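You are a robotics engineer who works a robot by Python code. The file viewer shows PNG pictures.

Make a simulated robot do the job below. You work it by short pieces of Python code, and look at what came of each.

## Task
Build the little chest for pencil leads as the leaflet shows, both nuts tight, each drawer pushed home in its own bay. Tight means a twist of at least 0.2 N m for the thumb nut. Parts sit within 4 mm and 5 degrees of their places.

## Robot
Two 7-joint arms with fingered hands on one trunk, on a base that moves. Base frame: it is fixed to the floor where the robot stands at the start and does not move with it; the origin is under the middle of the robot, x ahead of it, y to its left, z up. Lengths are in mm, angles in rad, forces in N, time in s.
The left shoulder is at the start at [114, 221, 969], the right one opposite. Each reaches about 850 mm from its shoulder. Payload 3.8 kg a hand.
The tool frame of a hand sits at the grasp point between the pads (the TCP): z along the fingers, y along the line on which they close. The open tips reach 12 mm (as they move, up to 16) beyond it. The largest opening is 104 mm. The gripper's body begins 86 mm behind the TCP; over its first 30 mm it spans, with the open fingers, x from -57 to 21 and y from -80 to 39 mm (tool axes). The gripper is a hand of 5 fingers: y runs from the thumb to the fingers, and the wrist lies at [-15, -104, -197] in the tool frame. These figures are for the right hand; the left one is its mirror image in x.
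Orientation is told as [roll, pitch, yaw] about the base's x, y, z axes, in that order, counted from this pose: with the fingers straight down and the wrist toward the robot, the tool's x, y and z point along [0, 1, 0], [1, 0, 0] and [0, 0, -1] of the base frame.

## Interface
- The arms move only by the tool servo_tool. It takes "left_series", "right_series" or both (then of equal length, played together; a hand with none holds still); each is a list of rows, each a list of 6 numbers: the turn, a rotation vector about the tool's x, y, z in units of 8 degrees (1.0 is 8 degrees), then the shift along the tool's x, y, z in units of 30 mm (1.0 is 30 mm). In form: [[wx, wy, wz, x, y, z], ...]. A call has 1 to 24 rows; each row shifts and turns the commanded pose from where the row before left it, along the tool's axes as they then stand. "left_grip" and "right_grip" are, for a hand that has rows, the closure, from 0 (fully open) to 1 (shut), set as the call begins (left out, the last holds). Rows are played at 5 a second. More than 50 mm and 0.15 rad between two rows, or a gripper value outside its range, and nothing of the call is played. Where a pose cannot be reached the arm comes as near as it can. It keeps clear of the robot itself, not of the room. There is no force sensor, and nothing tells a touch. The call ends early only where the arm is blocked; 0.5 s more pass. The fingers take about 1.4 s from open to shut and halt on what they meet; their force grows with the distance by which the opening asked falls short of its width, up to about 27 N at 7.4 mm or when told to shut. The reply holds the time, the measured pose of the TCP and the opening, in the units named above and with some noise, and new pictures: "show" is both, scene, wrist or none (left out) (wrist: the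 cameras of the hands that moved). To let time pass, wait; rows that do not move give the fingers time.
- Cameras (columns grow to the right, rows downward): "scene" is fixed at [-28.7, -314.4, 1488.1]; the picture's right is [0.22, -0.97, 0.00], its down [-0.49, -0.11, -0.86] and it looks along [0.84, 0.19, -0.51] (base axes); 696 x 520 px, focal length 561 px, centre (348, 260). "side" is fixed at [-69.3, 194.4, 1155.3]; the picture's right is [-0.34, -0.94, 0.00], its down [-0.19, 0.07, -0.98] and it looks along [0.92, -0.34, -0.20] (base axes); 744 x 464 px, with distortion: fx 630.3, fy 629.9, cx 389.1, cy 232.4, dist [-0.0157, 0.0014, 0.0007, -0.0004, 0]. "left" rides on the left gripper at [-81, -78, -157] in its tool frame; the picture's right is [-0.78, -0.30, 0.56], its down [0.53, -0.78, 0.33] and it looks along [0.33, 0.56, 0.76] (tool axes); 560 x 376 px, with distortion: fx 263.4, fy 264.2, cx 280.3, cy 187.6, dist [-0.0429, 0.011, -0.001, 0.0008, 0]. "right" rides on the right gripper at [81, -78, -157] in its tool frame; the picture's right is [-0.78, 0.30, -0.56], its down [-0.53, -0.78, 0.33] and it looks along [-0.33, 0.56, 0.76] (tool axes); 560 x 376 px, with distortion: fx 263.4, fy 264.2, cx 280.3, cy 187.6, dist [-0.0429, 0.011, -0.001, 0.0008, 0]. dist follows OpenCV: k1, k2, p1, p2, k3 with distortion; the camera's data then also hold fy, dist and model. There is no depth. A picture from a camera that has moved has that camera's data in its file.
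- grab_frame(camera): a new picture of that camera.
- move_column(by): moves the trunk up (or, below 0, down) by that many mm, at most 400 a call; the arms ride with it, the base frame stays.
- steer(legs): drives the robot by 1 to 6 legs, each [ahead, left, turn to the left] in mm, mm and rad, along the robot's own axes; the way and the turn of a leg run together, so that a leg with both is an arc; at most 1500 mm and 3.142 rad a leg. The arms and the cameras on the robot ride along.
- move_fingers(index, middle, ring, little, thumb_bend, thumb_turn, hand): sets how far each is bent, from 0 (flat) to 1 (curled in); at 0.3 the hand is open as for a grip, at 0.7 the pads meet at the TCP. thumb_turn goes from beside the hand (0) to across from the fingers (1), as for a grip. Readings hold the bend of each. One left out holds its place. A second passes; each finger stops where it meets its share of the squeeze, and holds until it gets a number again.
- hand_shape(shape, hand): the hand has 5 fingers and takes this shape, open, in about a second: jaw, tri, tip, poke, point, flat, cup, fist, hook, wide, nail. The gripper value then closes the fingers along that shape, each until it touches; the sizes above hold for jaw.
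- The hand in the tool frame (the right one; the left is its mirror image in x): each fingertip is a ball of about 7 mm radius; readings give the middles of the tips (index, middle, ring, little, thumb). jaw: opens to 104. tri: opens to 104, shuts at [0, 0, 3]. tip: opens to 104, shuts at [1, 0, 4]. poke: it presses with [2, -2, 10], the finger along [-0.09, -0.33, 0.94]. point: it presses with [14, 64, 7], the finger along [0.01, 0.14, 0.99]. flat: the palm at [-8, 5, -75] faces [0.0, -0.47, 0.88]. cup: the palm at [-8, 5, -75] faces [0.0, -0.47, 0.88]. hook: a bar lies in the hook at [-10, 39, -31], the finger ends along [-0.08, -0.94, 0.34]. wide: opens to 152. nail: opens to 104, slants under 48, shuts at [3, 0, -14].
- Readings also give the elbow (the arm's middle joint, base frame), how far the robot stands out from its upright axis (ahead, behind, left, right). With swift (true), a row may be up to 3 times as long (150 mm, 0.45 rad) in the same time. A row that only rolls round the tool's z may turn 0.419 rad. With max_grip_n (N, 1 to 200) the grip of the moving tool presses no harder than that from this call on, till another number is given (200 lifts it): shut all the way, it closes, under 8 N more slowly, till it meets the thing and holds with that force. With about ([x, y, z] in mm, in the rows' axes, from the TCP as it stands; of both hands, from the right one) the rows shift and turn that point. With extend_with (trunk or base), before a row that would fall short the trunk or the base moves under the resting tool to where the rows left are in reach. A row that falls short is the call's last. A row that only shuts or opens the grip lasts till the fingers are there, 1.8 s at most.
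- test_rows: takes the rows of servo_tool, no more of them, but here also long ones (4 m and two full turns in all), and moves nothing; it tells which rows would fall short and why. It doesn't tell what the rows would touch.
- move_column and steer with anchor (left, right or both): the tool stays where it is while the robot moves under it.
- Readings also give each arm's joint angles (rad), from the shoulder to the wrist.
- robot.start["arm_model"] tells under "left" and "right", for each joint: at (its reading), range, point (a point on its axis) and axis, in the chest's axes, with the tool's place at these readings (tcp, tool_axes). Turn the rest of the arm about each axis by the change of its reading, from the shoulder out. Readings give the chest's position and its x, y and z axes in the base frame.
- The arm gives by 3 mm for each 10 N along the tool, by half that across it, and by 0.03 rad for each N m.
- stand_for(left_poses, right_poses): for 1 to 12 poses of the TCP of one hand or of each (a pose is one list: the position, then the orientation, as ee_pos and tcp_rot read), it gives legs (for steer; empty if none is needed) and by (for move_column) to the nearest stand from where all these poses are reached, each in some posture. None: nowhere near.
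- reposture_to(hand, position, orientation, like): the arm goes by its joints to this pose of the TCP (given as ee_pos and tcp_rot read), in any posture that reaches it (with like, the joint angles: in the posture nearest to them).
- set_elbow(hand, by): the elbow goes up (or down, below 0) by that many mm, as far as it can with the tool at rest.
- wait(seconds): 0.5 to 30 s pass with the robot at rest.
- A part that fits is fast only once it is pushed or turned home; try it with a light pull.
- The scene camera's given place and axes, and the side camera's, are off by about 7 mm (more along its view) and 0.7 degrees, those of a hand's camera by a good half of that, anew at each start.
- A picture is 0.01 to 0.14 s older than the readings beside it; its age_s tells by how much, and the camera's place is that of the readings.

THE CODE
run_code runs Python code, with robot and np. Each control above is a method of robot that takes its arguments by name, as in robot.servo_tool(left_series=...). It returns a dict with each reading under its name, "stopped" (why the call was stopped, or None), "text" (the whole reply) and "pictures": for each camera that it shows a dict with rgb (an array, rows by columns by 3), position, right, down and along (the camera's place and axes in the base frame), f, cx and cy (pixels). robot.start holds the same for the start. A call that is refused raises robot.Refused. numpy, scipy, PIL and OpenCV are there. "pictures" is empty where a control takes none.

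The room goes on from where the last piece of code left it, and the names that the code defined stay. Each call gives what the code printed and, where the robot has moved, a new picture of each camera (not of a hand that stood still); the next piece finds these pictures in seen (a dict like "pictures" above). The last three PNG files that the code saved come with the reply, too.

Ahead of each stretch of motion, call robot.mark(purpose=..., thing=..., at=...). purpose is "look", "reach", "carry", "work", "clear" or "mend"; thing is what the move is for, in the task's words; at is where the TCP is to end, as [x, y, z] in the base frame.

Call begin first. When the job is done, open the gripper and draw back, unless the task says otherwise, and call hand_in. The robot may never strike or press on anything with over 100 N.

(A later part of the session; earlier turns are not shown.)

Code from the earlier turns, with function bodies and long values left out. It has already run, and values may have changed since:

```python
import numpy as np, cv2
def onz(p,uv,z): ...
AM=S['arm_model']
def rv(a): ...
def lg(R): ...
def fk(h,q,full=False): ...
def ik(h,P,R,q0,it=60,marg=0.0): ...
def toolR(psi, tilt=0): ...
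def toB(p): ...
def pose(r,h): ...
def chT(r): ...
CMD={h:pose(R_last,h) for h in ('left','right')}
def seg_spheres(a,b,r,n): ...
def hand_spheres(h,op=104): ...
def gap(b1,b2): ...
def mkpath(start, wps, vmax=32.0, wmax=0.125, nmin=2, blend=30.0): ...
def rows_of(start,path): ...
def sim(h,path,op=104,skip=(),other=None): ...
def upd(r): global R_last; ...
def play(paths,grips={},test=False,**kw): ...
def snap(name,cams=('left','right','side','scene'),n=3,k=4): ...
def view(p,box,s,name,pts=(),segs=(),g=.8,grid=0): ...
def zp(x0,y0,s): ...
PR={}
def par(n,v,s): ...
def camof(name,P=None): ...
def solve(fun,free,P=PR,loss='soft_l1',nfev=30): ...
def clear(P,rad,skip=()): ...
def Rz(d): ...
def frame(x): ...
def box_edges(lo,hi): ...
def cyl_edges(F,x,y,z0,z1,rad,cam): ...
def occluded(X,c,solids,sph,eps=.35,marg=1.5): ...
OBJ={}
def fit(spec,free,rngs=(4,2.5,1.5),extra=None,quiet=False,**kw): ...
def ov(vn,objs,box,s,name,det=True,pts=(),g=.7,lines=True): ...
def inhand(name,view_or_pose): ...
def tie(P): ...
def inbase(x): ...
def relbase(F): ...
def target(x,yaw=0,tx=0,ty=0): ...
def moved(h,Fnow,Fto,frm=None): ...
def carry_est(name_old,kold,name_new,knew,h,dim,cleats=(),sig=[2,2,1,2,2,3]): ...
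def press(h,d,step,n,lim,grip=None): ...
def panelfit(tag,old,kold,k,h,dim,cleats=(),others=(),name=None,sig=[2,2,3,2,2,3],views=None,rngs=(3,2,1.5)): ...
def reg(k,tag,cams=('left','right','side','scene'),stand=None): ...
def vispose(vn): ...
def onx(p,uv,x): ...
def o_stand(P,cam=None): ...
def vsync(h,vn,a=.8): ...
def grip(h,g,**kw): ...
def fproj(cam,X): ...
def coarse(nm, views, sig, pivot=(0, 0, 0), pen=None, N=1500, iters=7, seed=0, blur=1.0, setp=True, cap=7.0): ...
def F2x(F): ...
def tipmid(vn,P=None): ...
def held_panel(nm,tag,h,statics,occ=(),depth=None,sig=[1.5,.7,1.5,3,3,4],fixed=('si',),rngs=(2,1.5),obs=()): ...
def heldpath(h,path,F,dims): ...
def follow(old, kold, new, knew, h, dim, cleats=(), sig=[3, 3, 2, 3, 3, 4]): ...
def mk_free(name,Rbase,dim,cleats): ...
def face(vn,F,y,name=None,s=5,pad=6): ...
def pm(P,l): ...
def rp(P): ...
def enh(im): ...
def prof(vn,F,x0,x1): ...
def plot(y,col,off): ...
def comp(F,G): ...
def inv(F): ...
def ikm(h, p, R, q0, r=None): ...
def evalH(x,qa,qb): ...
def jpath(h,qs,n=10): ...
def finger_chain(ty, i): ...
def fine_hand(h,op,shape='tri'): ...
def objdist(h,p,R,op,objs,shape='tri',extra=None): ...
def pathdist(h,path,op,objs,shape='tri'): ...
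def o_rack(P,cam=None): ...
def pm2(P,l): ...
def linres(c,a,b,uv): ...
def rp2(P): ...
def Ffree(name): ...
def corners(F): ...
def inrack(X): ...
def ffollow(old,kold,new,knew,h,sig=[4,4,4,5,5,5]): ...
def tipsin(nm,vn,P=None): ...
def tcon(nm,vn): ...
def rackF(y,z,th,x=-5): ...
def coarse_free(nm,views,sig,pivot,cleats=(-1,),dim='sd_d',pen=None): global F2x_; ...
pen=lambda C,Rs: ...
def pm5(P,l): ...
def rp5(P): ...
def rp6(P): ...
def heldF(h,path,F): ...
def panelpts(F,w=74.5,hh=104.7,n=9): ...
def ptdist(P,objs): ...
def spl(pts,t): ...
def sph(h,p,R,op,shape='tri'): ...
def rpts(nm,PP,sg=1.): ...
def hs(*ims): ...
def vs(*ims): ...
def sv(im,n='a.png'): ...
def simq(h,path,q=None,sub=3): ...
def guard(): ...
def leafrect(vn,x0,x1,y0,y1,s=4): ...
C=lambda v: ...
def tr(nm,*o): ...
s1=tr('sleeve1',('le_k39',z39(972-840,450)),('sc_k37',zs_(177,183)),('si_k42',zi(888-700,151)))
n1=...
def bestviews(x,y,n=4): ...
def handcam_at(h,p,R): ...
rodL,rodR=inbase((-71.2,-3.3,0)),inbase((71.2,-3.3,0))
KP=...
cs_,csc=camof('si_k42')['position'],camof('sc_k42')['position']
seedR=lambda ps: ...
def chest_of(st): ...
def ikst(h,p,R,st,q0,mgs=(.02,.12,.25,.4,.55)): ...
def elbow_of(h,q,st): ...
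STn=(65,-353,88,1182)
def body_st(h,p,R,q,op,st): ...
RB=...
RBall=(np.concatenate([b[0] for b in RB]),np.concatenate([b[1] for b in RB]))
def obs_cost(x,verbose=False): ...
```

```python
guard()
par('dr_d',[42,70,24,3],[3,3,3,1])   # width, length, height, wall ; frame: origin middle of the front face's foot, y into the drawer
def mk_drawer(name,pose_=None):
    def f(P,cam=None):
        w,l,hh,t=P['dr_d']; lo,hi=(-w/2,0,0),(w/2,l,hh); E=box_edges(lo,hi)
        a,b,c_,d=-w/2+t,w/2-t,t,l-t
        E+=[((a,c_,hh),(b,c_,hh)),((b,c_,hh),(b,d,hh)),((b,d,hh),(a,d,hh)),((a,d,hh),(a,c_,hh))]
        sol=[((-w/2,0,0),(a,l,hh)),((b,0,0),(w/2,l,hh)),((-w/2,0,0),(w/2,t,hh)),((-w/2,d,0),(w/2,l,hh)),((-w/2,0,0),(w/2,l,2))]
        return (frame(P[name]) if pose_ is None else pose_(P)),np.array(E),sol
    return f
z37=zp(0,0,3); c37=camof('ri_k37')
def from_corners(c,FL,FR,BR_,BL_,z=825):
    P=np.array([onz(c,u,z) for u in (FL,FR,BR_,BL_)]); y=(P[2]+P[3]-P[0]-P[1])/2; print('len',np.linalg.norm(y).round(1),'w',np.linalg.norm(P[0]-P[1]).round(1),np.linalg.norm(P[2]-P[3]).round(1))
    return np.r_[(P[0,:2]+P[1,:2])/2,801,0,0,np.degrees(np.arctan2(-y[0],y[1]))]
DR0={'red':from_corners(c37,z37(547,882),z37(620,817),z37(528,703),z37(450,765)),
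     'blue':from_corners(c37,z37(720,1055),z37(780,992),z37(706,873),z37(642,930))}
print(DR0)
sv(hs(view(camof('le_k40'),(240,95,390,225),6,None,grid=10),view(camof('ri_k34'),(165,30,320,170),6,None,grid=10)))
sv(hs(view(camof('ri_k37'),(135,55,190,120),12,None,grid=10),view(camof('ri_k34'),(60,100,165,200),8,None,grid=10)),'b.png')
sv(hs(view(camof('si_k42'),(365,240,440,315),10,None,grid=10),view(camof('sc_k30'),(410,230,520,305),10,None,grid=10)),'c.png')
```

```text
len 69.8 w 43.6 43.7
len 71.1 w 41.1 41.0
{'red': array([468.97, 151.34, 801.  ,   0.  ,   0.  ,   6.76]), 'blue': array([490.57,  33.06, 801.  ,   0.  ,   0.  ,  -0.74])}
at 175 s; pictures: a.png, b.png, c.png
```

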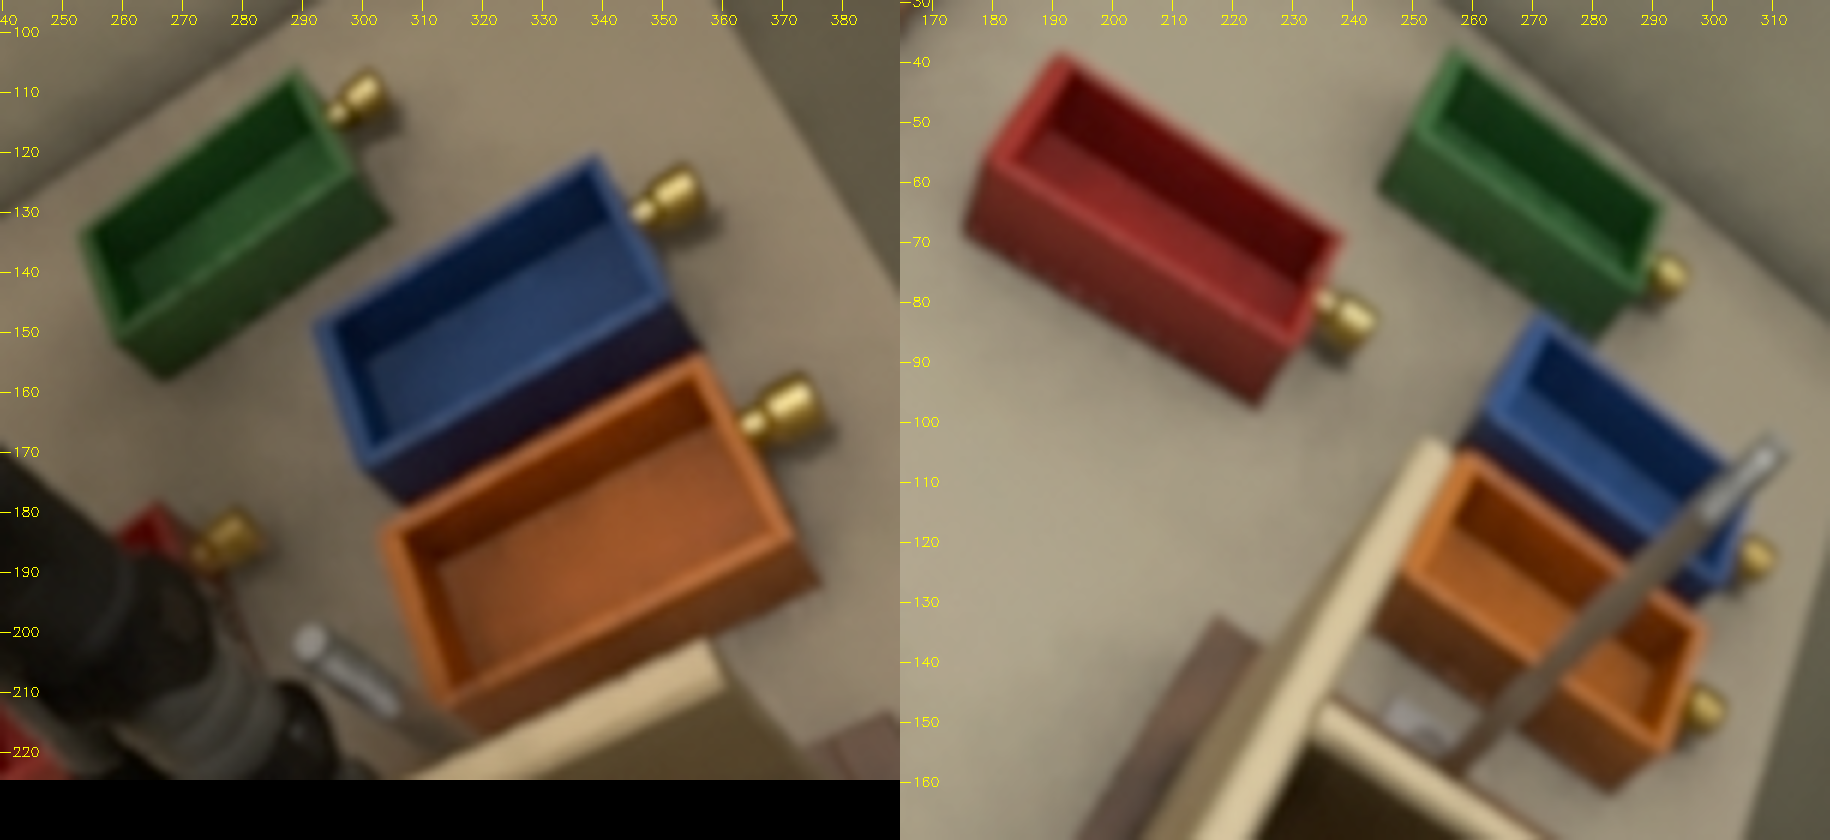

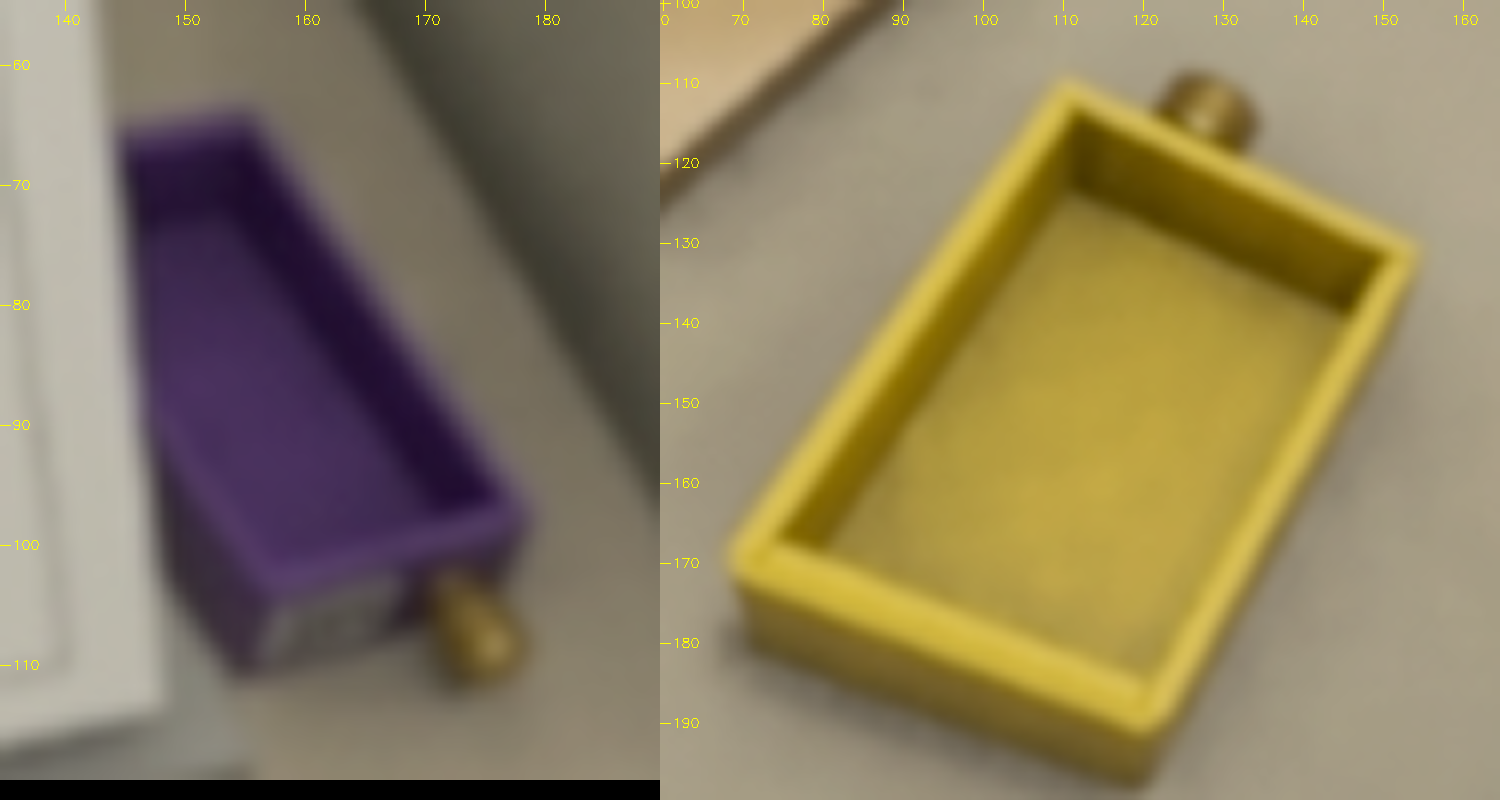

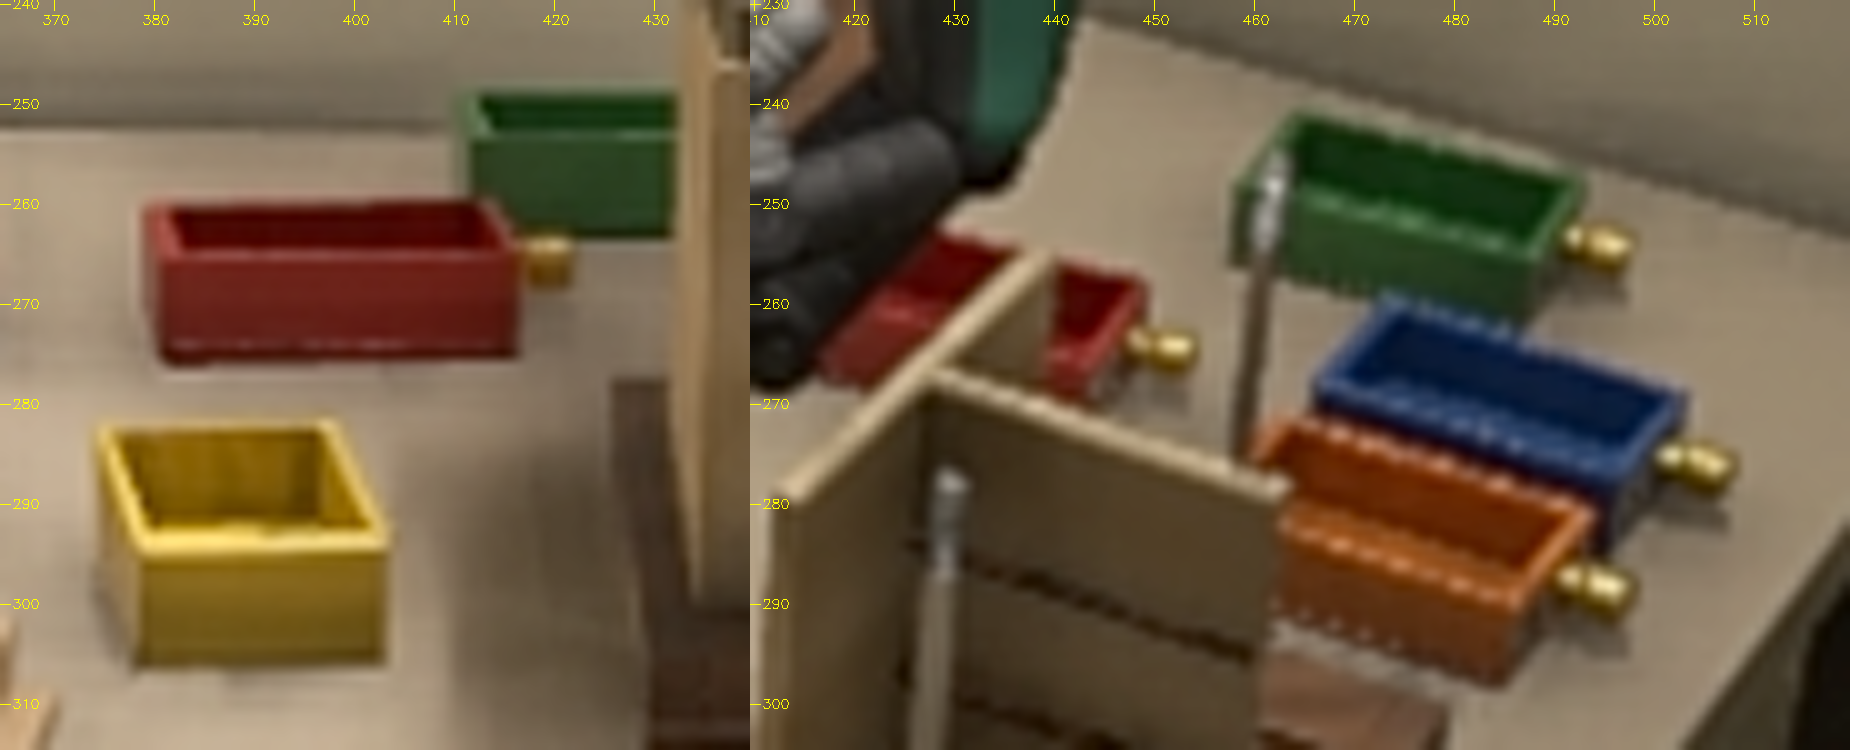

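```python
guard(); z40=zp(240,95,6); c40=camof('le_k40'); zy=zp(60,100,8); zpu=zp(135,55,12)
DR0['green']=from_corners(c40,z40(357,180),z40(296,67),z40(80,233),z40(120,345))
DR0['blue']=from_corners(c40,z40(670,303),z40(596,153),z40(313,322),z40(366,470))
DR0['orange']=from_corners(c40,z40(792,540),z40(703,353),z40(380,530),z40(443,708))
DR0['yellow']=from_corners(camof('ri_k34'),zy(1420-660,245),zy(1066-660,77),zy(726-660,555),zy(1153-660,737))
DR0['purple']=from_corners(c37,zpu(268,600),zpu(532,522),zpu(252,102),zpu(30,150))
for n,x in DR0.items(): par(n,x,[4,4,.7,.05,.05,4]); OBJ[n]=mk_drawer(n)
ch=['bk','dv','pl4','rods','base']
spec={'le_k40':(['green','blue','orange'],['pr2']+ch),'ri_k34':(['red','green','blue','orange','yellow'],['pl2','bk','dv','rods','base']),'ri_k37':(['red','blue','orange','yellow','green'],[]),'le_k39':(['yellow','blue','green'],['pr1','orange']+ch),'si_k42':(['yellow','red'],ch),'sc_k30':(['green','blue','yellow'],['orange','bk','dv','rods'])}
fit(spec,['red','green','blue','orange','yellow','dr_d'],rngs=(3,2,1.5))
fit({'ri_k37':(['purple'],[])},['purple'],rngs=(1.5,1.2))
sv(hs(ov('le_k40',['green','blue','orange'],(240,95,390,225),6,None),ov('ri_k34',['yellow','red'],(60,30,260,200),5,None)))
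sv(hs(ov('ri_k37',['purple'],(135,55,190,120),10,None),ov('si_k42',['yellow','red'],(365,240,440,315),10,None)),'b.png')
```

```text
len 70.8 w 46.8 44.2
len 71.0 w 44.6 44.4
len 71.7 w 44.5 43.5
len 73.6 w 43.4 43.8
len 73.4 w 42.9 35.0
red [470.51 152.22 800.26  -0.    -0.     6.2 ] +- [0.36 0.25 0.25 0.05 0.05 0.4 ]
green [571.67  83.55 800.44  -0.     0.     4.45] +- [0.4  0.26 0.33 0.05 0.05 0.44]
blue [491.32  30.18 801.05  -0.     0.    -0.86] +- [0.36 0.25 0.46 0.05 0.05 0.41]
orange [431.23  29.92 800.72  -0.     0.    -1.04] +- [0.28 0.18 0.35 0.05 0.05 0.29]
yellow [323.66 208.01 799.97   0.01  -0.    97.67] +- [0.12 0.11 0.19 0.05 0.05 0.17]
dr_d [44.44 70.59 21.03  2.59] +- [0.13 0.16 0.21 0.09]
   le_k40 52 1.12   ri_k34 189 0.74   ri_k37 148 1.11   le_k39 69 1.36   si_k42 26 1.1   sc_k30 20 1.03
purple [587.34 425.82 800.98   0.    -0.     1.21] +- [0.61 0.54 0.69 0.05 0.05 0.89]
   ri_k37 16 0.9
at 175 s; pictures: a.png, b.png
```

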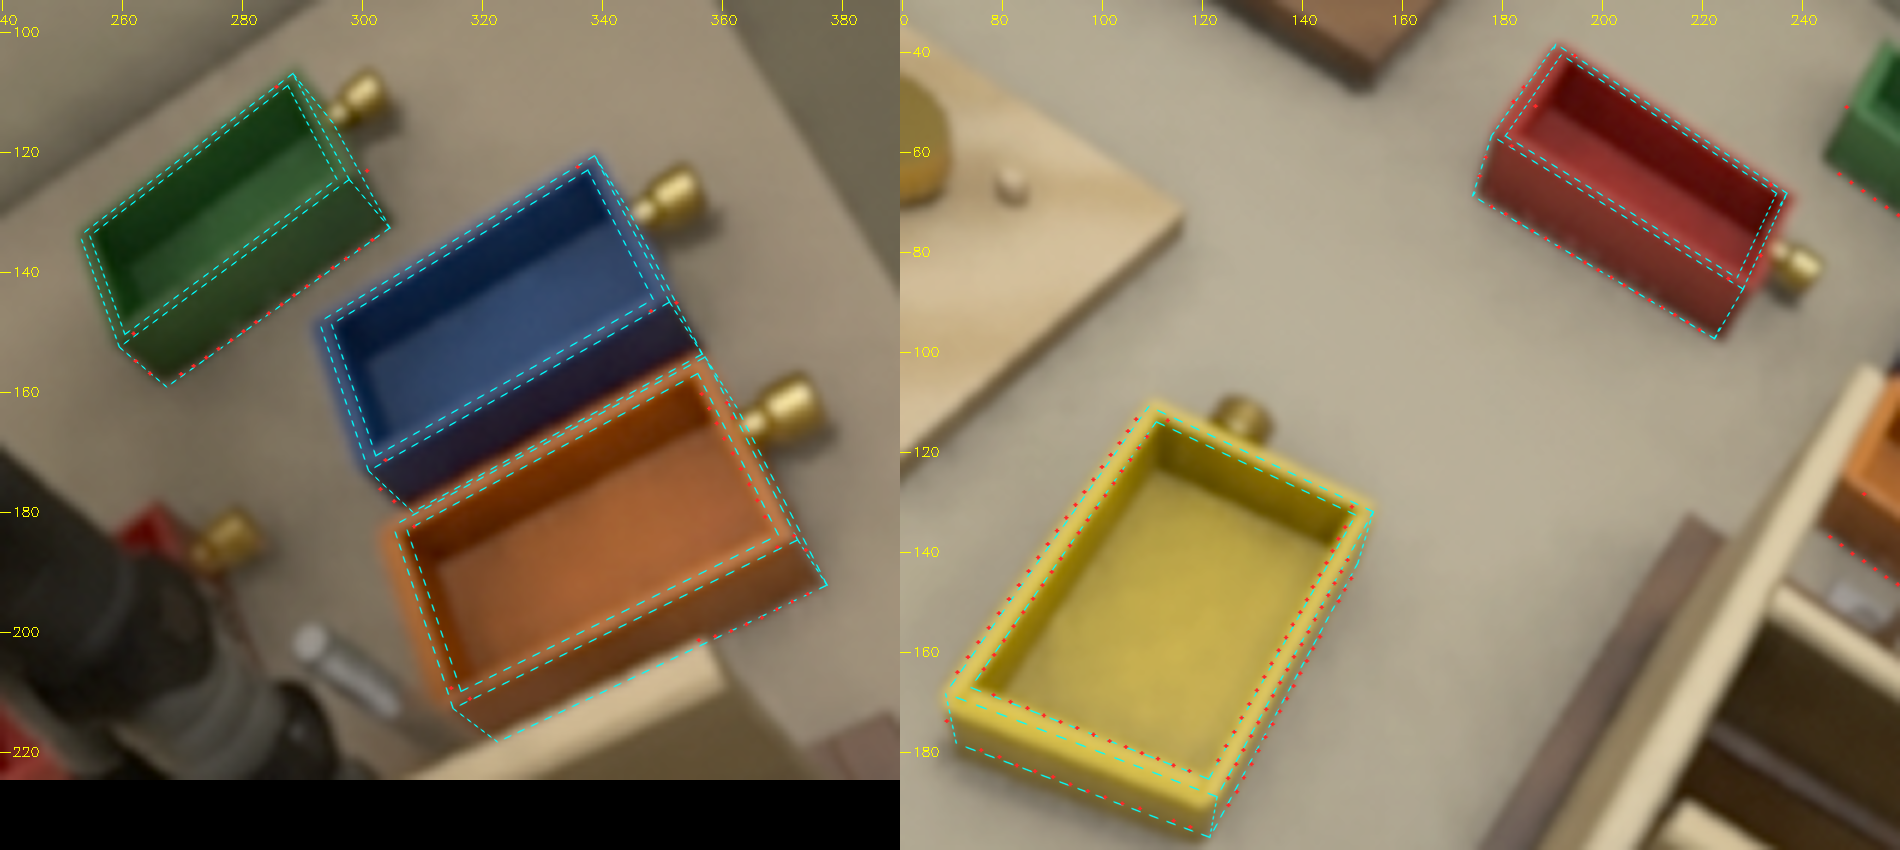

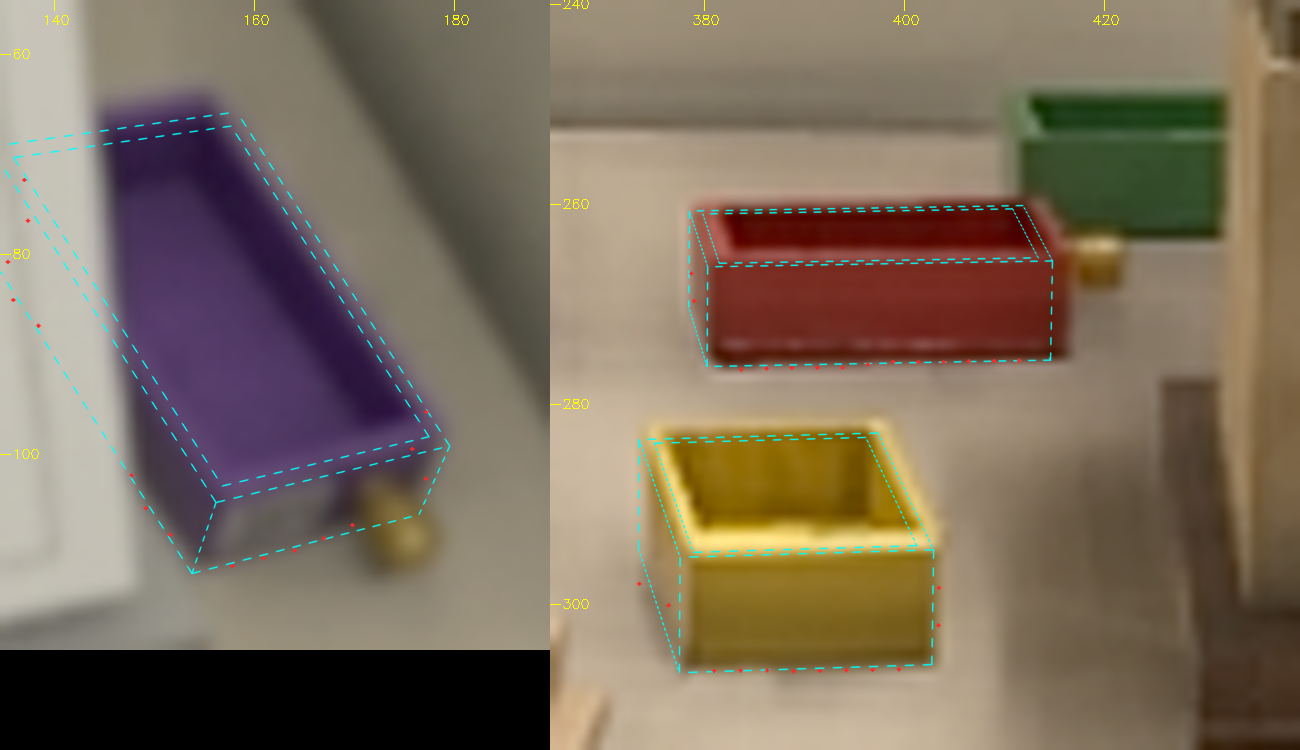

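```python
guard()
def dgrasp(F,tilt,y=11,z=13.5): return F[0]+F[1]@[0,y,z],F[1]@toolR(0,tilt)
def bayF(side,z,y): return target((side*26.1,y,z),0)
def ikbest(h,p,R,st,seeds):
    b=(-1,None)
    for q0 in seeds:
        c=ikst(h,p,R,st,q0,mgs=(.02,.15,.3,.45))
        if c[0]>b[0]: b=c
    return b
SE=[[2.0,.7,-1.7,1.7,-1.5,1.5,-.2],[1.3,.3,-1.5,1.2,-1.5,1.2,0.],[2.4,.4,-2.1,2.0,-1.2,1.6,.3]]
for tl in (30,):
  for st in [(65,-353,88,1180),(65,-353,88,1050),(0,-353,88,1180),(-60,-360,88,1180),(150,-353,88,1180),(150,-353,88,1000),(250,-353,88,1000),(250,-353,88,1100),(0,-353,70,1150),(65,-360,70,1100),(65,-360,70,1000),(150,-370,70,1000)]:
    pk=[round(ikbest('right',*dgrasp(frame(PR[n]),tl),st,SE+[[2,.7,-1.7,1.7,-1.5,1.2,-1.8]])[0],2) for n in ('red','orange','yellow','green','blue','purple')]
    ins=[round(ikbest('right',*dgrasp(bayF(s,z,y),tl),st,SE)[0],2) for s,z,y in ((-1,0,-125),(-1,0,-68),(1,0,-125),(-1,64,-125),(1,64,-68))]
    print(tl,st,pk,ins)
```

```text
30 (65, -353, 88, 1180) [0.25, 0.14, -1, 0.11, 0.06, -1] [0.12, 0.22, 0.05, -1, 0.08]
30 (65, -353, 88, 1050) [0.3, -1, 0.26, 0.24, -1, -1] [-1, -1, -1, -1, -1]
30 (0, -353, 88, 1180) [0.23, 0.06, -1, 0.15, 0.04, -1] [0.04, 0.19, -1, -1, 0.04]
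30 (-60, -360, 88, 1180) [0.26, 0.05, -1, 0.24, 0.08, -1] [0.03, 0.18, -1, -1, 0.07]
30 (150, -353, 88, 1180) [0.32, 0.26, 0.44, 0.12, 0.19, -1] [0.15, 0.2, 0.12, 0.18, 0.15]
30 (150, -353, 88, 1000) [0.16, -1, 0.48, -1, -1, 0.7] [-1, 0.08, -1, -1, -1]
30 (250, -353, 88, 1000) [0.22, -1, 0.47, -1, -1, 0.67] [0.24, 0.25, 0.13, 0.14, 0.19]
30 (250, -353, 88, 1100) [0.37, 0.13, 0.68, 0.14, 0.05, -1] [0.12, 0.19, 0.24, 0.23, 0.31]
30 (0, -353, 70, 1150) [0.38, 0.25, -1, 0.31, 0.22, -1] [0.13, 0.32, 0.11, 0.04, 0.2]
30 (65, -360, 70, 1100) [0.46, 0.26, 0.06, 0.35, 0.3, -1] [0.12, 0.29, 0.04, 0.06, 0.17]
30 (65, -360, 70, 1000) [0.5, 0.06, 0.3, 0.38, 0.1, -1] [-1, 0.15, -1, -1, 0.1]
30 (150, -370, 70, 1000) [0.44, 0.13, 0.56, 0.3, 0.1, -1] [0.22, 0.33, 0.08, 0.2, 0.22]
at 175 s; pictures: none, as the robot has not moved
```

```python
guard()
def front_ext(hd): a=np.radians(abs(90-hd)); return 320*np.cos(a)+300*np.sin(a)*.55
def evalst(st,poses,h='right',seeds=SE[:2]):
    out=[];eu=-1e9
    for p,R in poses:
        mg,q=ikbest(h,p,R,st,seeds); out.append(round(mg,2))
        if q is not None and mg>0: eu=max(eu,elbow_of(h,q,st)[0])
    return out,round(eu)
tl=30
Pd=[dgrasp(frame(PR[n]),tl) for n in ('red','orange','yellow','green','blue')]+[dgrasp(bayF(s,z,y),tl) for s,z,y in ((-1,0,-68),(1,0,-125),(-1,64,-125),(1,64,-68))]
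Ps=[(np.array(p,float),toolR(0,8)) for p in ((45,150,821),(115,150,821),(45,60,821),(265,20,848),(318,-25,880))]
Pp=[dgrasp(frame(PR['purple']),tl)]
res=[]
for ub in (-80,0,80,160,240):
  for vb in (-360,-420,-480):
    for hd in (88,70,55):
      for z in (1060,1160):
        st=(ub,vb,hd,z); d,e=evalst(st,Pd); s,_=evalst(st,Ps); res.append((st,d,e,s))
for r_ in sorted(res,key=lambda r:-min(r[1]))[:10]: print(r_)
print()
for r_ in sorted(res,key=lambda r:-min(r[3]))[:6]: print(r_)
print()
for r_ in sorted(res,key=lambda r:-min(r[3]+r[1]))[:6]: print(r_)
```

```text
((240, -480, 88, 1160), [0.52, 0.37, 0.17, 0.38, 0.41, 0.31, 0.25, 0.18, 0.26], 673, [-1, -1, -1, 0.26, 0.2])
((160, -360, 70, 1160), [0.42, 0.36, 0.19, 0.3, 0.33, 0.27, 0.2, 0.15, 0.24], 641, [-1, -1, -1, 0.26, 0.22])
((160, -420, 88, 1160), [0.4, 0.34, 0.22, 0.27, 0.3, 0.25, 0.19, 0.12, 0.21], 645, [-1, -1, -1, 0.24, 0.19])
((240, -420, 88, 1160), [0.48, 0.33, 0.59, 0.33, 0.32, 0.24, 0.18, 0.12, 0.19], 693, [-1, -1, -1, 0.22, 0.18])
((240, -360, 70, 1160), [0.47, 0.34, 0.52, 0.36, 0.35, 0.12, 0.18, 0.1, 0.21], 688, [-1, -1, -1, 0.11, 0.19])
((160, -360, 55, 1060), [0.59, 0.35, 0.27, 0.53, 0.39, 0.14, 0.15, 0.09, 0.19], 646, [-1, -1, -1, 0.13, 0.1])
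((240, -420, 70, 1160), [0.5, 0.4, 0.09, 0.41, 0.43, 0.09, 0.23, 0.11, 0.26], 667, [-1, -1, -1, 0.08, 0.22])
((240, -480, 70, 1060), [0.51, 0.34, 0.17, 0.56, 0.39, 0.09, 0.18, 0.11, 0.19], 679, [-1, -1, -1, 0.04, 0.08])
((160, -420, 70, 1060), [0.56, 0.32, 0.3, 0.51, 0.39, 0.18, 0.13, 0.07, 0.16], 654, [-1, -1, -1, 0.11, 0.07])
((240, -360, 88, 1160), [0.44, 0.24, 0.65, 0.25, 0.24, 0.17, 0.11, 0.07, 0.12], 714, [-1, -1, -1, 0.2, 0.16])

((-80, -480, 88, 1160), [0.49, 0.31, -1, 0.53, 0.34, 0.36, 0.24, 0.22, 0.4], 422, [0.39, 0.48, 0.36, 0.42, 0.36])
((-80, -420, 88, 1160), [0.41, 0.19, -1, 0.4, 0.22, 0.28, 0.1, -1, 0.24], 434, [0.38, 0.42, 0.31, 0.35, 0.29])
((-80, -360, 70, 1160), [0.43, 0.22, -1, 0.43, 0.24, 0.32, 0.16, 0.05, 0.27], 435, [0.24, 0.4, 0.32, 0.39, 0.33])
((0, -420, 88, 1160), [0.37, 0.22, -1, 0.3, 0.19, 0.31, 0.12, 0.04, 0.21], 511, [0.29, 0.38, 0.28, 0.3, 0.23])
((-80, -420, 70, 1060), [0.59, 0.44, -1, 0.6, 0.45, 0.31, 0.12, 0.08, 0.31], 448, [0.19, 0.3, 0.18, 0.25, 0.2])
((-80, -360, 70, 1060), [0.5, 0.33, -1, 0.53, 0.38, 0.09, -1, -1, 0.09], 450, [0.21, 0.24, 0.14, 0.19, 0.14])

((-80, -360, 88, 1060), [0.4, 0.14, -1, 0.49, 0.29, -1, -1, -1, -1], 437, [0.14, 0.16, 0.09, 0.03, -1])
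((-80, -360, 88, 1160), [0.29, 0.08, -1, 0.3, 0.12, 0.12, -1, -1, 0.04], 436, [0.33, 0.37, 0.28, 0.25, 0.08])
((-80, -360, 70, 1060), [0.5, 0.33, -1, 0.53, 0.38, 0.09, -1, -1, 0.09], 450, [0.21, 0.24, 0.14, 0.19, 0.14])
((-80, -360, 70, 1160), [0.43, 0.22, -1, 0.43, 0.24, 0.32, 0.16, 0.05, 0.27], 435, [0.24, 0.4, 0.32, 0.39, 0.33])
((-80, -360, 55, 1060), [0.6, 0.46, -1, 0.62, 0.47, 0.32, 0.13, 0.09, 0.32], 440, [-1, 0.15, 0.13, 0.28, 0.27])
((-80, -360, 55, 1160), [0.54, 0.33, -1, 0.56, 0.36, 0.39, 0.27, 0.25, 0.46], 407, [-1, 0.04, 0.1, 0.48, 0.46])
at 175 s; pictures: none, as the robot has not moved
```

```python
guard()
par('sl_d',[7.2,95.5],[.6,1.5])
def axR(t): return rv(np.radians([t[0],t[1],0]))
def mk_cyl(name,dim='sl_d'):
    # PR[name]: foot centre, lean about u, about v
    def f(P,cam):
        rad,L=P[dim]; F=(P[name][:3],axR(P[name][3:5])); s=rad*.72
        return F,np.array(cyl_edges(F,0,0,1,L-1,rad,cam)),[((-s,-s,0),(s,s,L))]
    return f
par('s1',[309.3,329.1,810.3,0,0],[2,2,1,.5,.5]); par('s2',[354.7,329.8,810,0,0],[2,2,1,.5,.5])
OBJ['s1']=mk_cyl('s1'); OBJ['s2']=mk_cyl('s2')
fit({'le_k39':(['s1','s2'],[]),'sc_k37':(['s1','s2'],[]),'si_k42':(['s1','s2'],[]),'ri_k37':(['s2'],[]),'ri_k34':(['s2'],[])},['s1','s2','sl_d'],rngs=(2,1.5))
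for nm in ('s2','s1'):
  for ps in (0,15,30,45,60,75):
    p=np.r_[PR[nm][:2],898]; print(nm,ps,{k:round(v) for k,v in objdist('right',p,toolR(ps),30,['s1'] if nm=='s2' else []).items() if k!='sleeves'},ikst('right',p,toolR(ps),STn,seedR(ps))[0].__round__(2))
for rd,nm in ((rodL,'pl4'),(rodR,'pr4')):
  print([(ps,round(objdist('right',np.r_[rd[:2],906],toolR(ps),14,[nm])[nm],1),round(objdist('right',np.r_[rd[:2],906],toolR(ps),22,[nm])[nm],1)) for ps in (30,45,60,70,80,90,100,110,120,130)])
```

```text
s1 [310.16 329.33 810.3   -0.38  -0.27] +- [0.26 0.28 1.   0.31 0.27]
s2 [354.98 331.02 810.     0.72   0.05] +- [0.19 0.22 1.   0.29 0.21]
sl_d [ 7.56 95.5 ] +- [0.05 1.5 ]
   le_k39 52 0.87   sc_k37 41 0.57   si_k42 41 0.61   ri_k37 12 0.86   ri_k34 14 0.38
s2 0 {'s1': 5, 'stand': 19, 'leaflet': 12} -1
s2 15 {'s1': 6, 'stand': 13, 'leaflet': 14} 0.47
s2 30 {'s1': 10, 'stand': 7, 'leaflet': 8} 0.57
s2 45 {'s1': 16, 'stand': 3, 'leaflet': 3} 0.6
s2 60 {'s1': 23, 'stand': 0, 'leaflet': 0} 0.64
s2 75 {'s1': 30, 'stand': 0, 'leaflet': -2} 0.7
s1 0 {'stand': 21, 'leaflet': 14} -1
s1 15 {'stand': 14, 'leaflet': 16} 0.42
s1 30 {'stand': 9, 'leaflet': 10} 0.57
s1 45 {'stand': 4, 'leaflet': 5} 0.59
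s1 60 {'stand': 2, 'leaflet': 2} 0.63
s1 75 {'stand': 0, 'leaflet': 0} 0.69
[(30, -9.0, -8.6), (45, -8.7, -8.0), (60, -9.3, -9.3), (70, -9.9, -9.7), (80, -7.1, -7.4), (90, -2.2, -2.2), (100, 1.0, 1.7), (110, 0.1, -1.1), (120, -2.7, -4.1), (130, -4.7, -7.2)]
[(30, -6.5, -8.8), (45, -3.6, -6.2), (60, -0.3, -1.7), (70, 2.6, 1.6), (80, 3.5, 4.1), (90, 0.4, 0.4), (100, -3.6, -3.9), (110, -6.6, -7.7), (120, -8.6, -10.0), (130, -9.8, -9.8)]
at 175 s; pictures: none, as the robot has not moved
```

```python
guard(); parkL=(np.array([9,177,960.]),toolR(-15,5))
robot.mark(purpose='clear',thing='right side panel',at=toB(CMD['left'][0]+[0,0,70]))
r=grip('left',.87)
r=robot.move_column(by=70); upd(r); print(r['stopped'],chT(r)[0])
for h in ('left','right'):
    p,R=pose(r,h); print(h,p-CMD[h][0],np.degrees(lg(R@CMD[h][1].T))); CMD[h]=(CMD[h][0]+[0,0,70],CMD[h][1]) if np.linalg.norm(p-CMD[h][0]-[0,0,70])<5 else (p,R)
Rs=toolR(18); top2=PR['s2'][:3]+axR(PR['s2'][3:5])@[0,0,95.5]; top2=np.array([354.8,329.8,905.5]); ps2=top2+[0,0,-2.5]-1.5*Rs[:,1]
PL=mkpath(CMD['left'],[((250,130,990),toolR(-4)),parkL],vmax=34)
PRt=mkpath(CMD['right'],[(ps2+[25,-35,95],Rs),(ps2+[0,0,28],Rs)],vmax=30); PRt=[CMD['right']]*3+PRt
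n=max(len(PL),len(PRt)); A_=PL+[PL[-1]]*(n-len(PL)); B_=PRt+[PRt[-1]]*(n-len(PRt))
print(n,sim('left',PL,op=14),sim('right',PRt,op=30,skip=('sleeves',)),pathdist('right',PRt,30,['s1','s2']))
print([round(gap(sph('left',*a,14),sph('right',*b,30))) for a,b in zip(A_,B_)])
t=robot.test_rows(left_series=rows_of(CMD['left'],A_),right_series=rows_of(CMD['right'],B_+[(ps2,Rs)])) if 0 else robot.test_rows(right_series=rows_of(CMD['right'],PRt+[(ps2,Rs)])); print(t['text'])
```

```text
grip 14.8 [ -8.   14.    4.4   7.6  13.8   4.   -0.2 -15.1   2.4] 
None [  66.54 -345.58 1182.8 ]
left [ 1.34 -0.47 70.82] [0.2  0.16 0.45]
right [-0.09 -0.82 67.9 ] [-0.32 -0.25  0.24]
15 ({'rodL': 56, 'rodR': 31, 'chest': 51}, np.float64(0.0), array([ 1.13,  0.53, -0.81,  1.46,  1.57, -1.55, -1.08])) ({'stand': 29, 'rwall': 44, 'leaflet': 26}, np.float64(0.0), array([ 1.63,  0.29, -1.67,  0.72, -2.16,  1.53, -1.44])) {'s1': (21.2, 14), 's2': (18.7, 14), 'stand': (27.8, 14), 'sleeves': (14.0, 14), 'leaflet': (24.7, 14)}
[95, 114, 139, 157, 172, 186, 191, 200, 207, 214, 214, 208, 193, 185, 181]
right hand would fall short: row 16 (row 16: the arm would meet the other arm; short by 9.0 mm and 0.0 rad; the last pose is in reach with the trunk moved by -100.0 mm; with extend_with the robot looks for a place from which the rows are in reach)
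right fingertips at the last pose, as now bent (base frame): [[1065.0, -77.0, 898.0], [1064.0, -93.0, 898.0], [1042.0, -109.0, 958.0], [1040.0, -120.0, 964.0], [1035.0, -84.0, 899.0]]
at 178 s; pictures: scene, right, left, side
```

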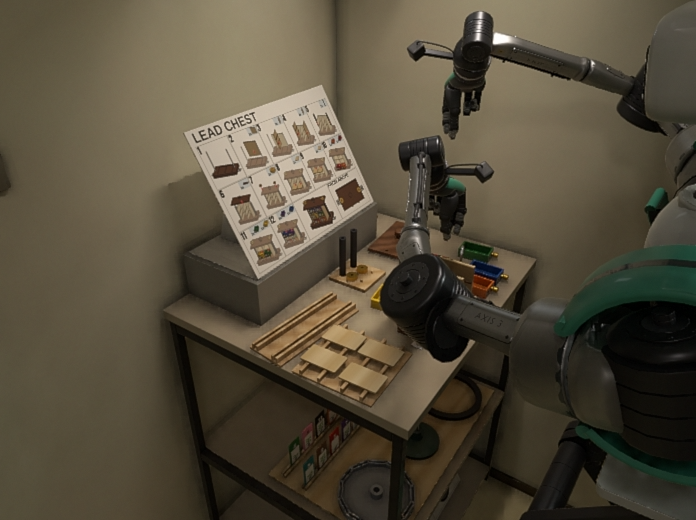

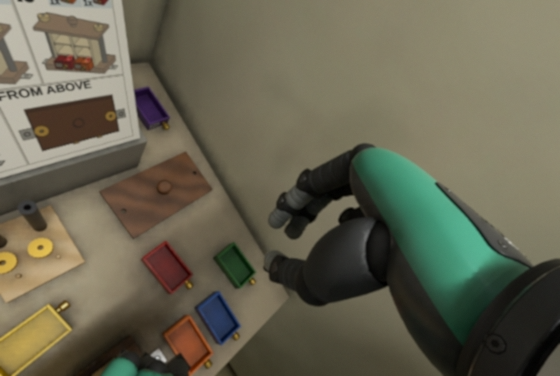

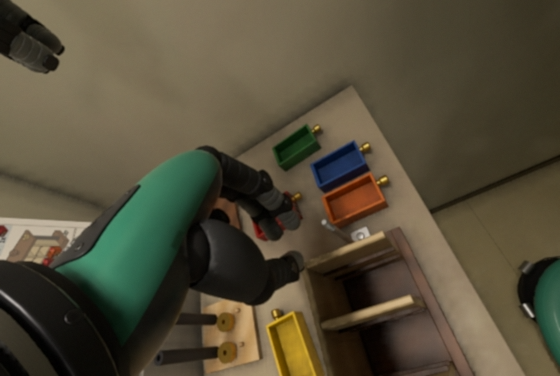

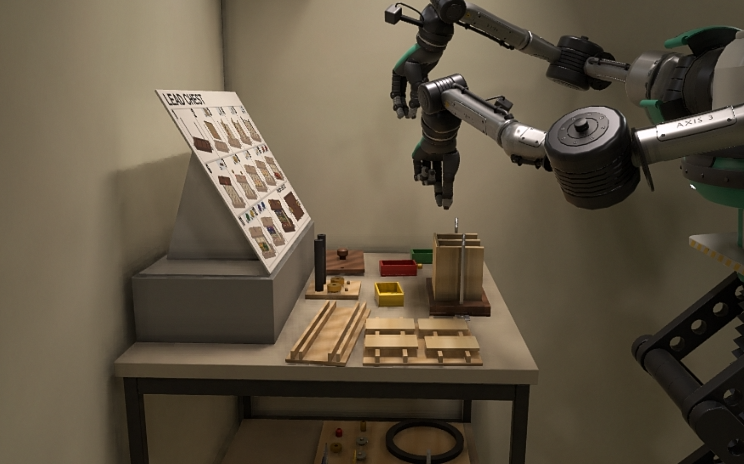

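```python
guard(); Rs=toolR(21); ps2=top2+[0,0,-2.5]-1.5*Rs[:,1]
PRt=[CMD['right']]*4+mkpath(CMD['right'],[(ps2+[25,-35,95],Rs),(ps2+[0,0,28],Rs)],vmax=30)
n=max(len(PL),len(PRt)); A_=PL+[PL[-1]]*(n-len(PL)); B_=PRt+[PRt[-1]]*(n-len(PRt))
t=robot.test_rows(left_series=rows_of(CMD['left'],A_+[A_[-1]]),right_series=rows_of(CMD['right'],B_+[(ps2,Rs)])); print(t['text'][:300])
assert t['text'].startswith('every')
robot.mark(purpose='reach',thing='sleeve',at=toB(ps2+[0,0,28]))
r=play({'left':A_,'right':B_},{'right':.71})
k43=snap('above sleeve 2',n=2); reg(k43,'k43')
ov('ri_k43',['s1','s2','lstand','yellow'],(130,120,400,376),4,'a.png',det=False,pts=[top2]);
```

```text
every row is in reach
left fingertips at the last pose, as now bent (base frame): [[679.0, -123.0, 956.0], [690.0, -110.0, 958.0], [679.0, -89.0, 1018.0], [684.0, -80.0, 1026.0], [661.0, -100.0, 958.0]]
right fingertips at the last pose, as now bent (base frame): [[1065.0, -76.0, 898.0], [1064.0, -9
left t 181.7 pos [  9.44 175.2  961.9 ] err [ 0.44 -1.8   1.9 ] rot err deg [0.2  0.13 0.61] w 14.6 q [1.232, 0.604, -0.976, 1.471, 1.682, -1.45, -1.068] elbow [-286.83  -58.35 1084.8 ] chest [  66.13 -345.63 1183.  ]  
right t 181.7 pos [352.13 326.28 931.1 ] err [-1.27 -2.98  0.1 ] rot err deg [-0.15 -0.24  0.36] w 31.2 q [1.616, 0.323, -1.632, 0.785, -2.203, 1.525, -1.473] elbow [ 367.09  -33.25 1158.6 ] chest [  66.13 -345.63 1183.  ]
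at 183 s; pictures: scene, right, left, side, a.png
```

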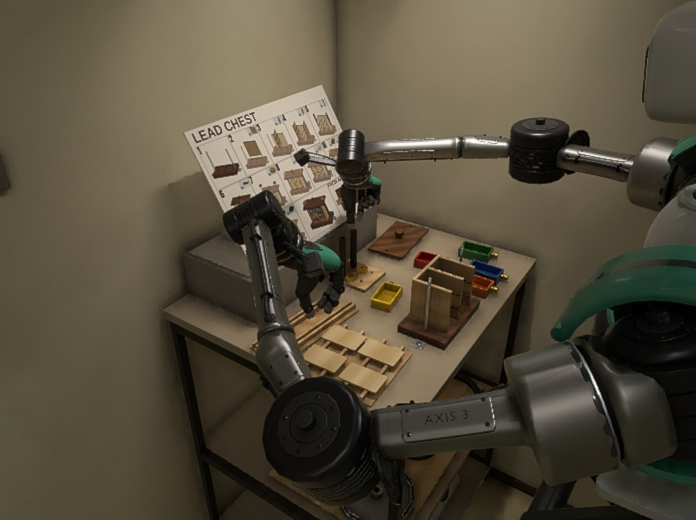

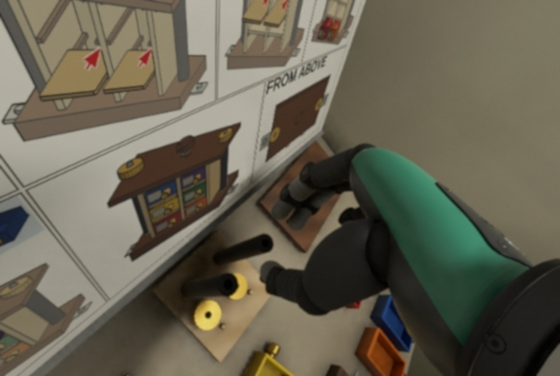

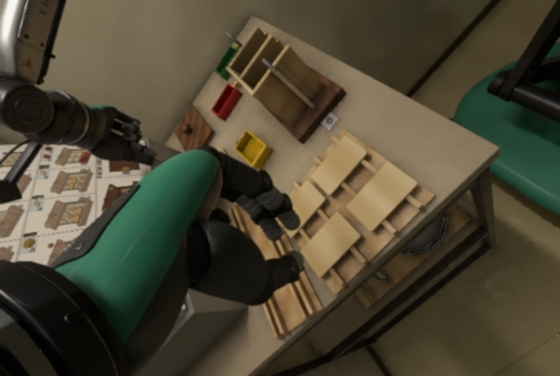

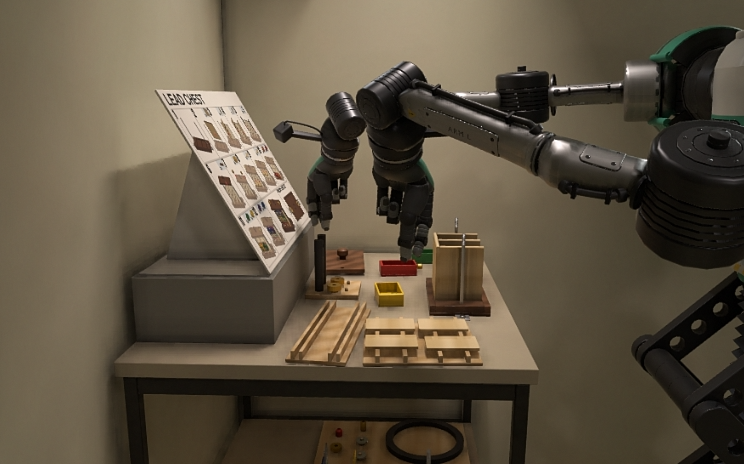

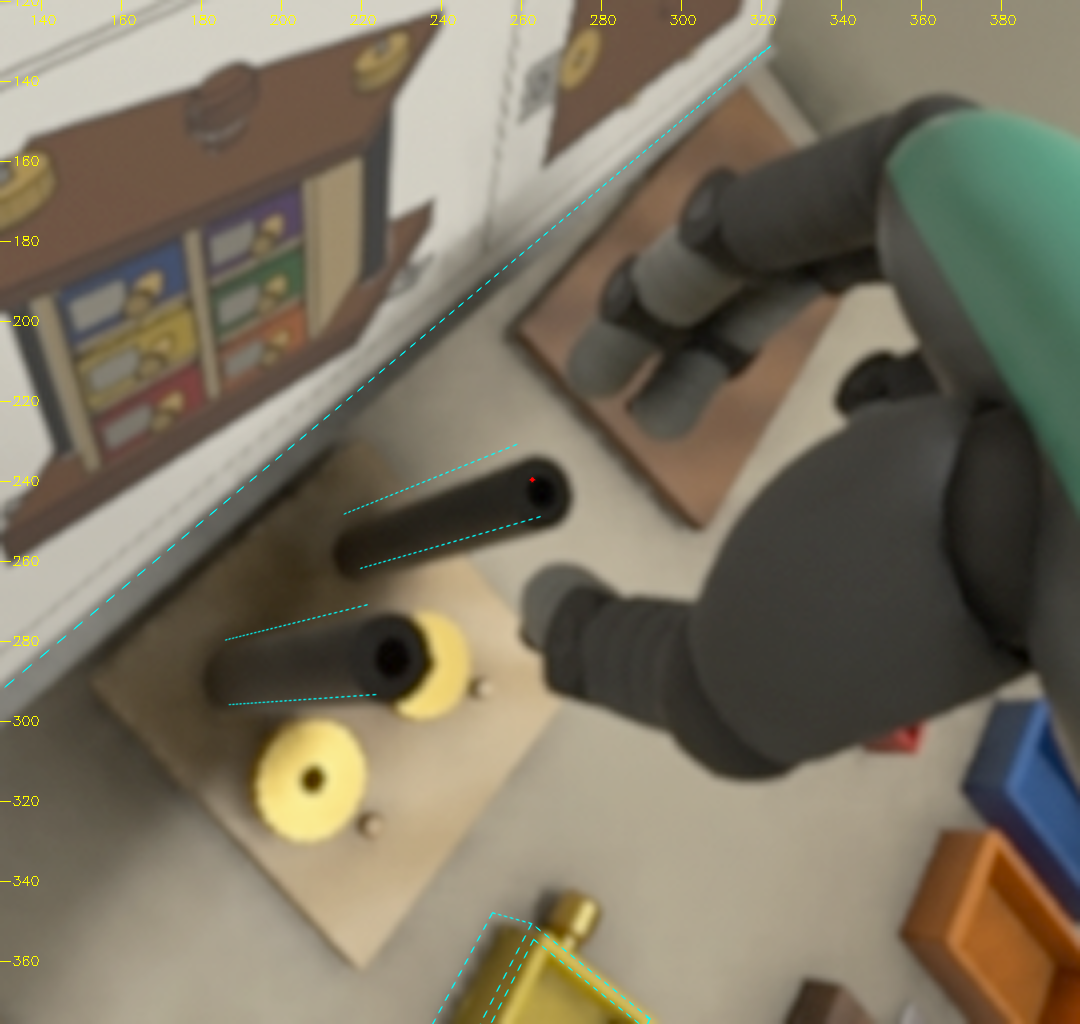

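```python
guard(); zz=zp(130,120,4)
def pt_res(obs): return lambda P:np.concatenate([(fproj(camof(v,P),np.array(X,float))-uv)/s for v,X,uv,s in obs])
obs=[('ri_k43',top2,zz(539,492),.5),('ri_k43',s1,zz(393,656),.5),('ri_k43',n1,zz(312,779),.5)]
par('hp_ri_k43',np.zeros(6),[1.5,1.5,1.5,.2,.2,.2]); solve(pt_res(obs),['hp_ri_k43']); print(PR['hp_ri_k43'],pt_res(obs)(PR)*.5,vispose('ri_k43')[0]-CMD['right'][0])
print(onz(camof('ri_k43'),zz(539,492),905.5),onz(camof('ri_k43'),zz(393,656),905.7),onz(camof('ri_k43'),zz(312,779),824))
pv,Rv=vispose('ri_k43'); tp=[np.r_[pv+Rv@t,7] for t in k43['tips']['right'][[0,1,4]]]
sv(hs(ov('si_k43',['s1','s2'],(295,190,350,295),9,None,pts=tp,det=False),ov('sc_k43',['s1','s2'],(325,195,385,290),9,None,pts=tp,det=False)))
sv(view(camof('ri_k43'),(0,0,370,270),4,None),'b.png')
```

```text
[-0.4   2.6   0.29  0.04 -0.09  0.01] [ 0.34 -0.96 -0.71  1.62  0.1  -0.23] [-1.43  0.14  0.49]
[354.   329.48 905.5 ] [310.52 329.41 905.7 ] [304.78 302.1  824.  ]
at 183 s; pictures: a.png, b.png
```

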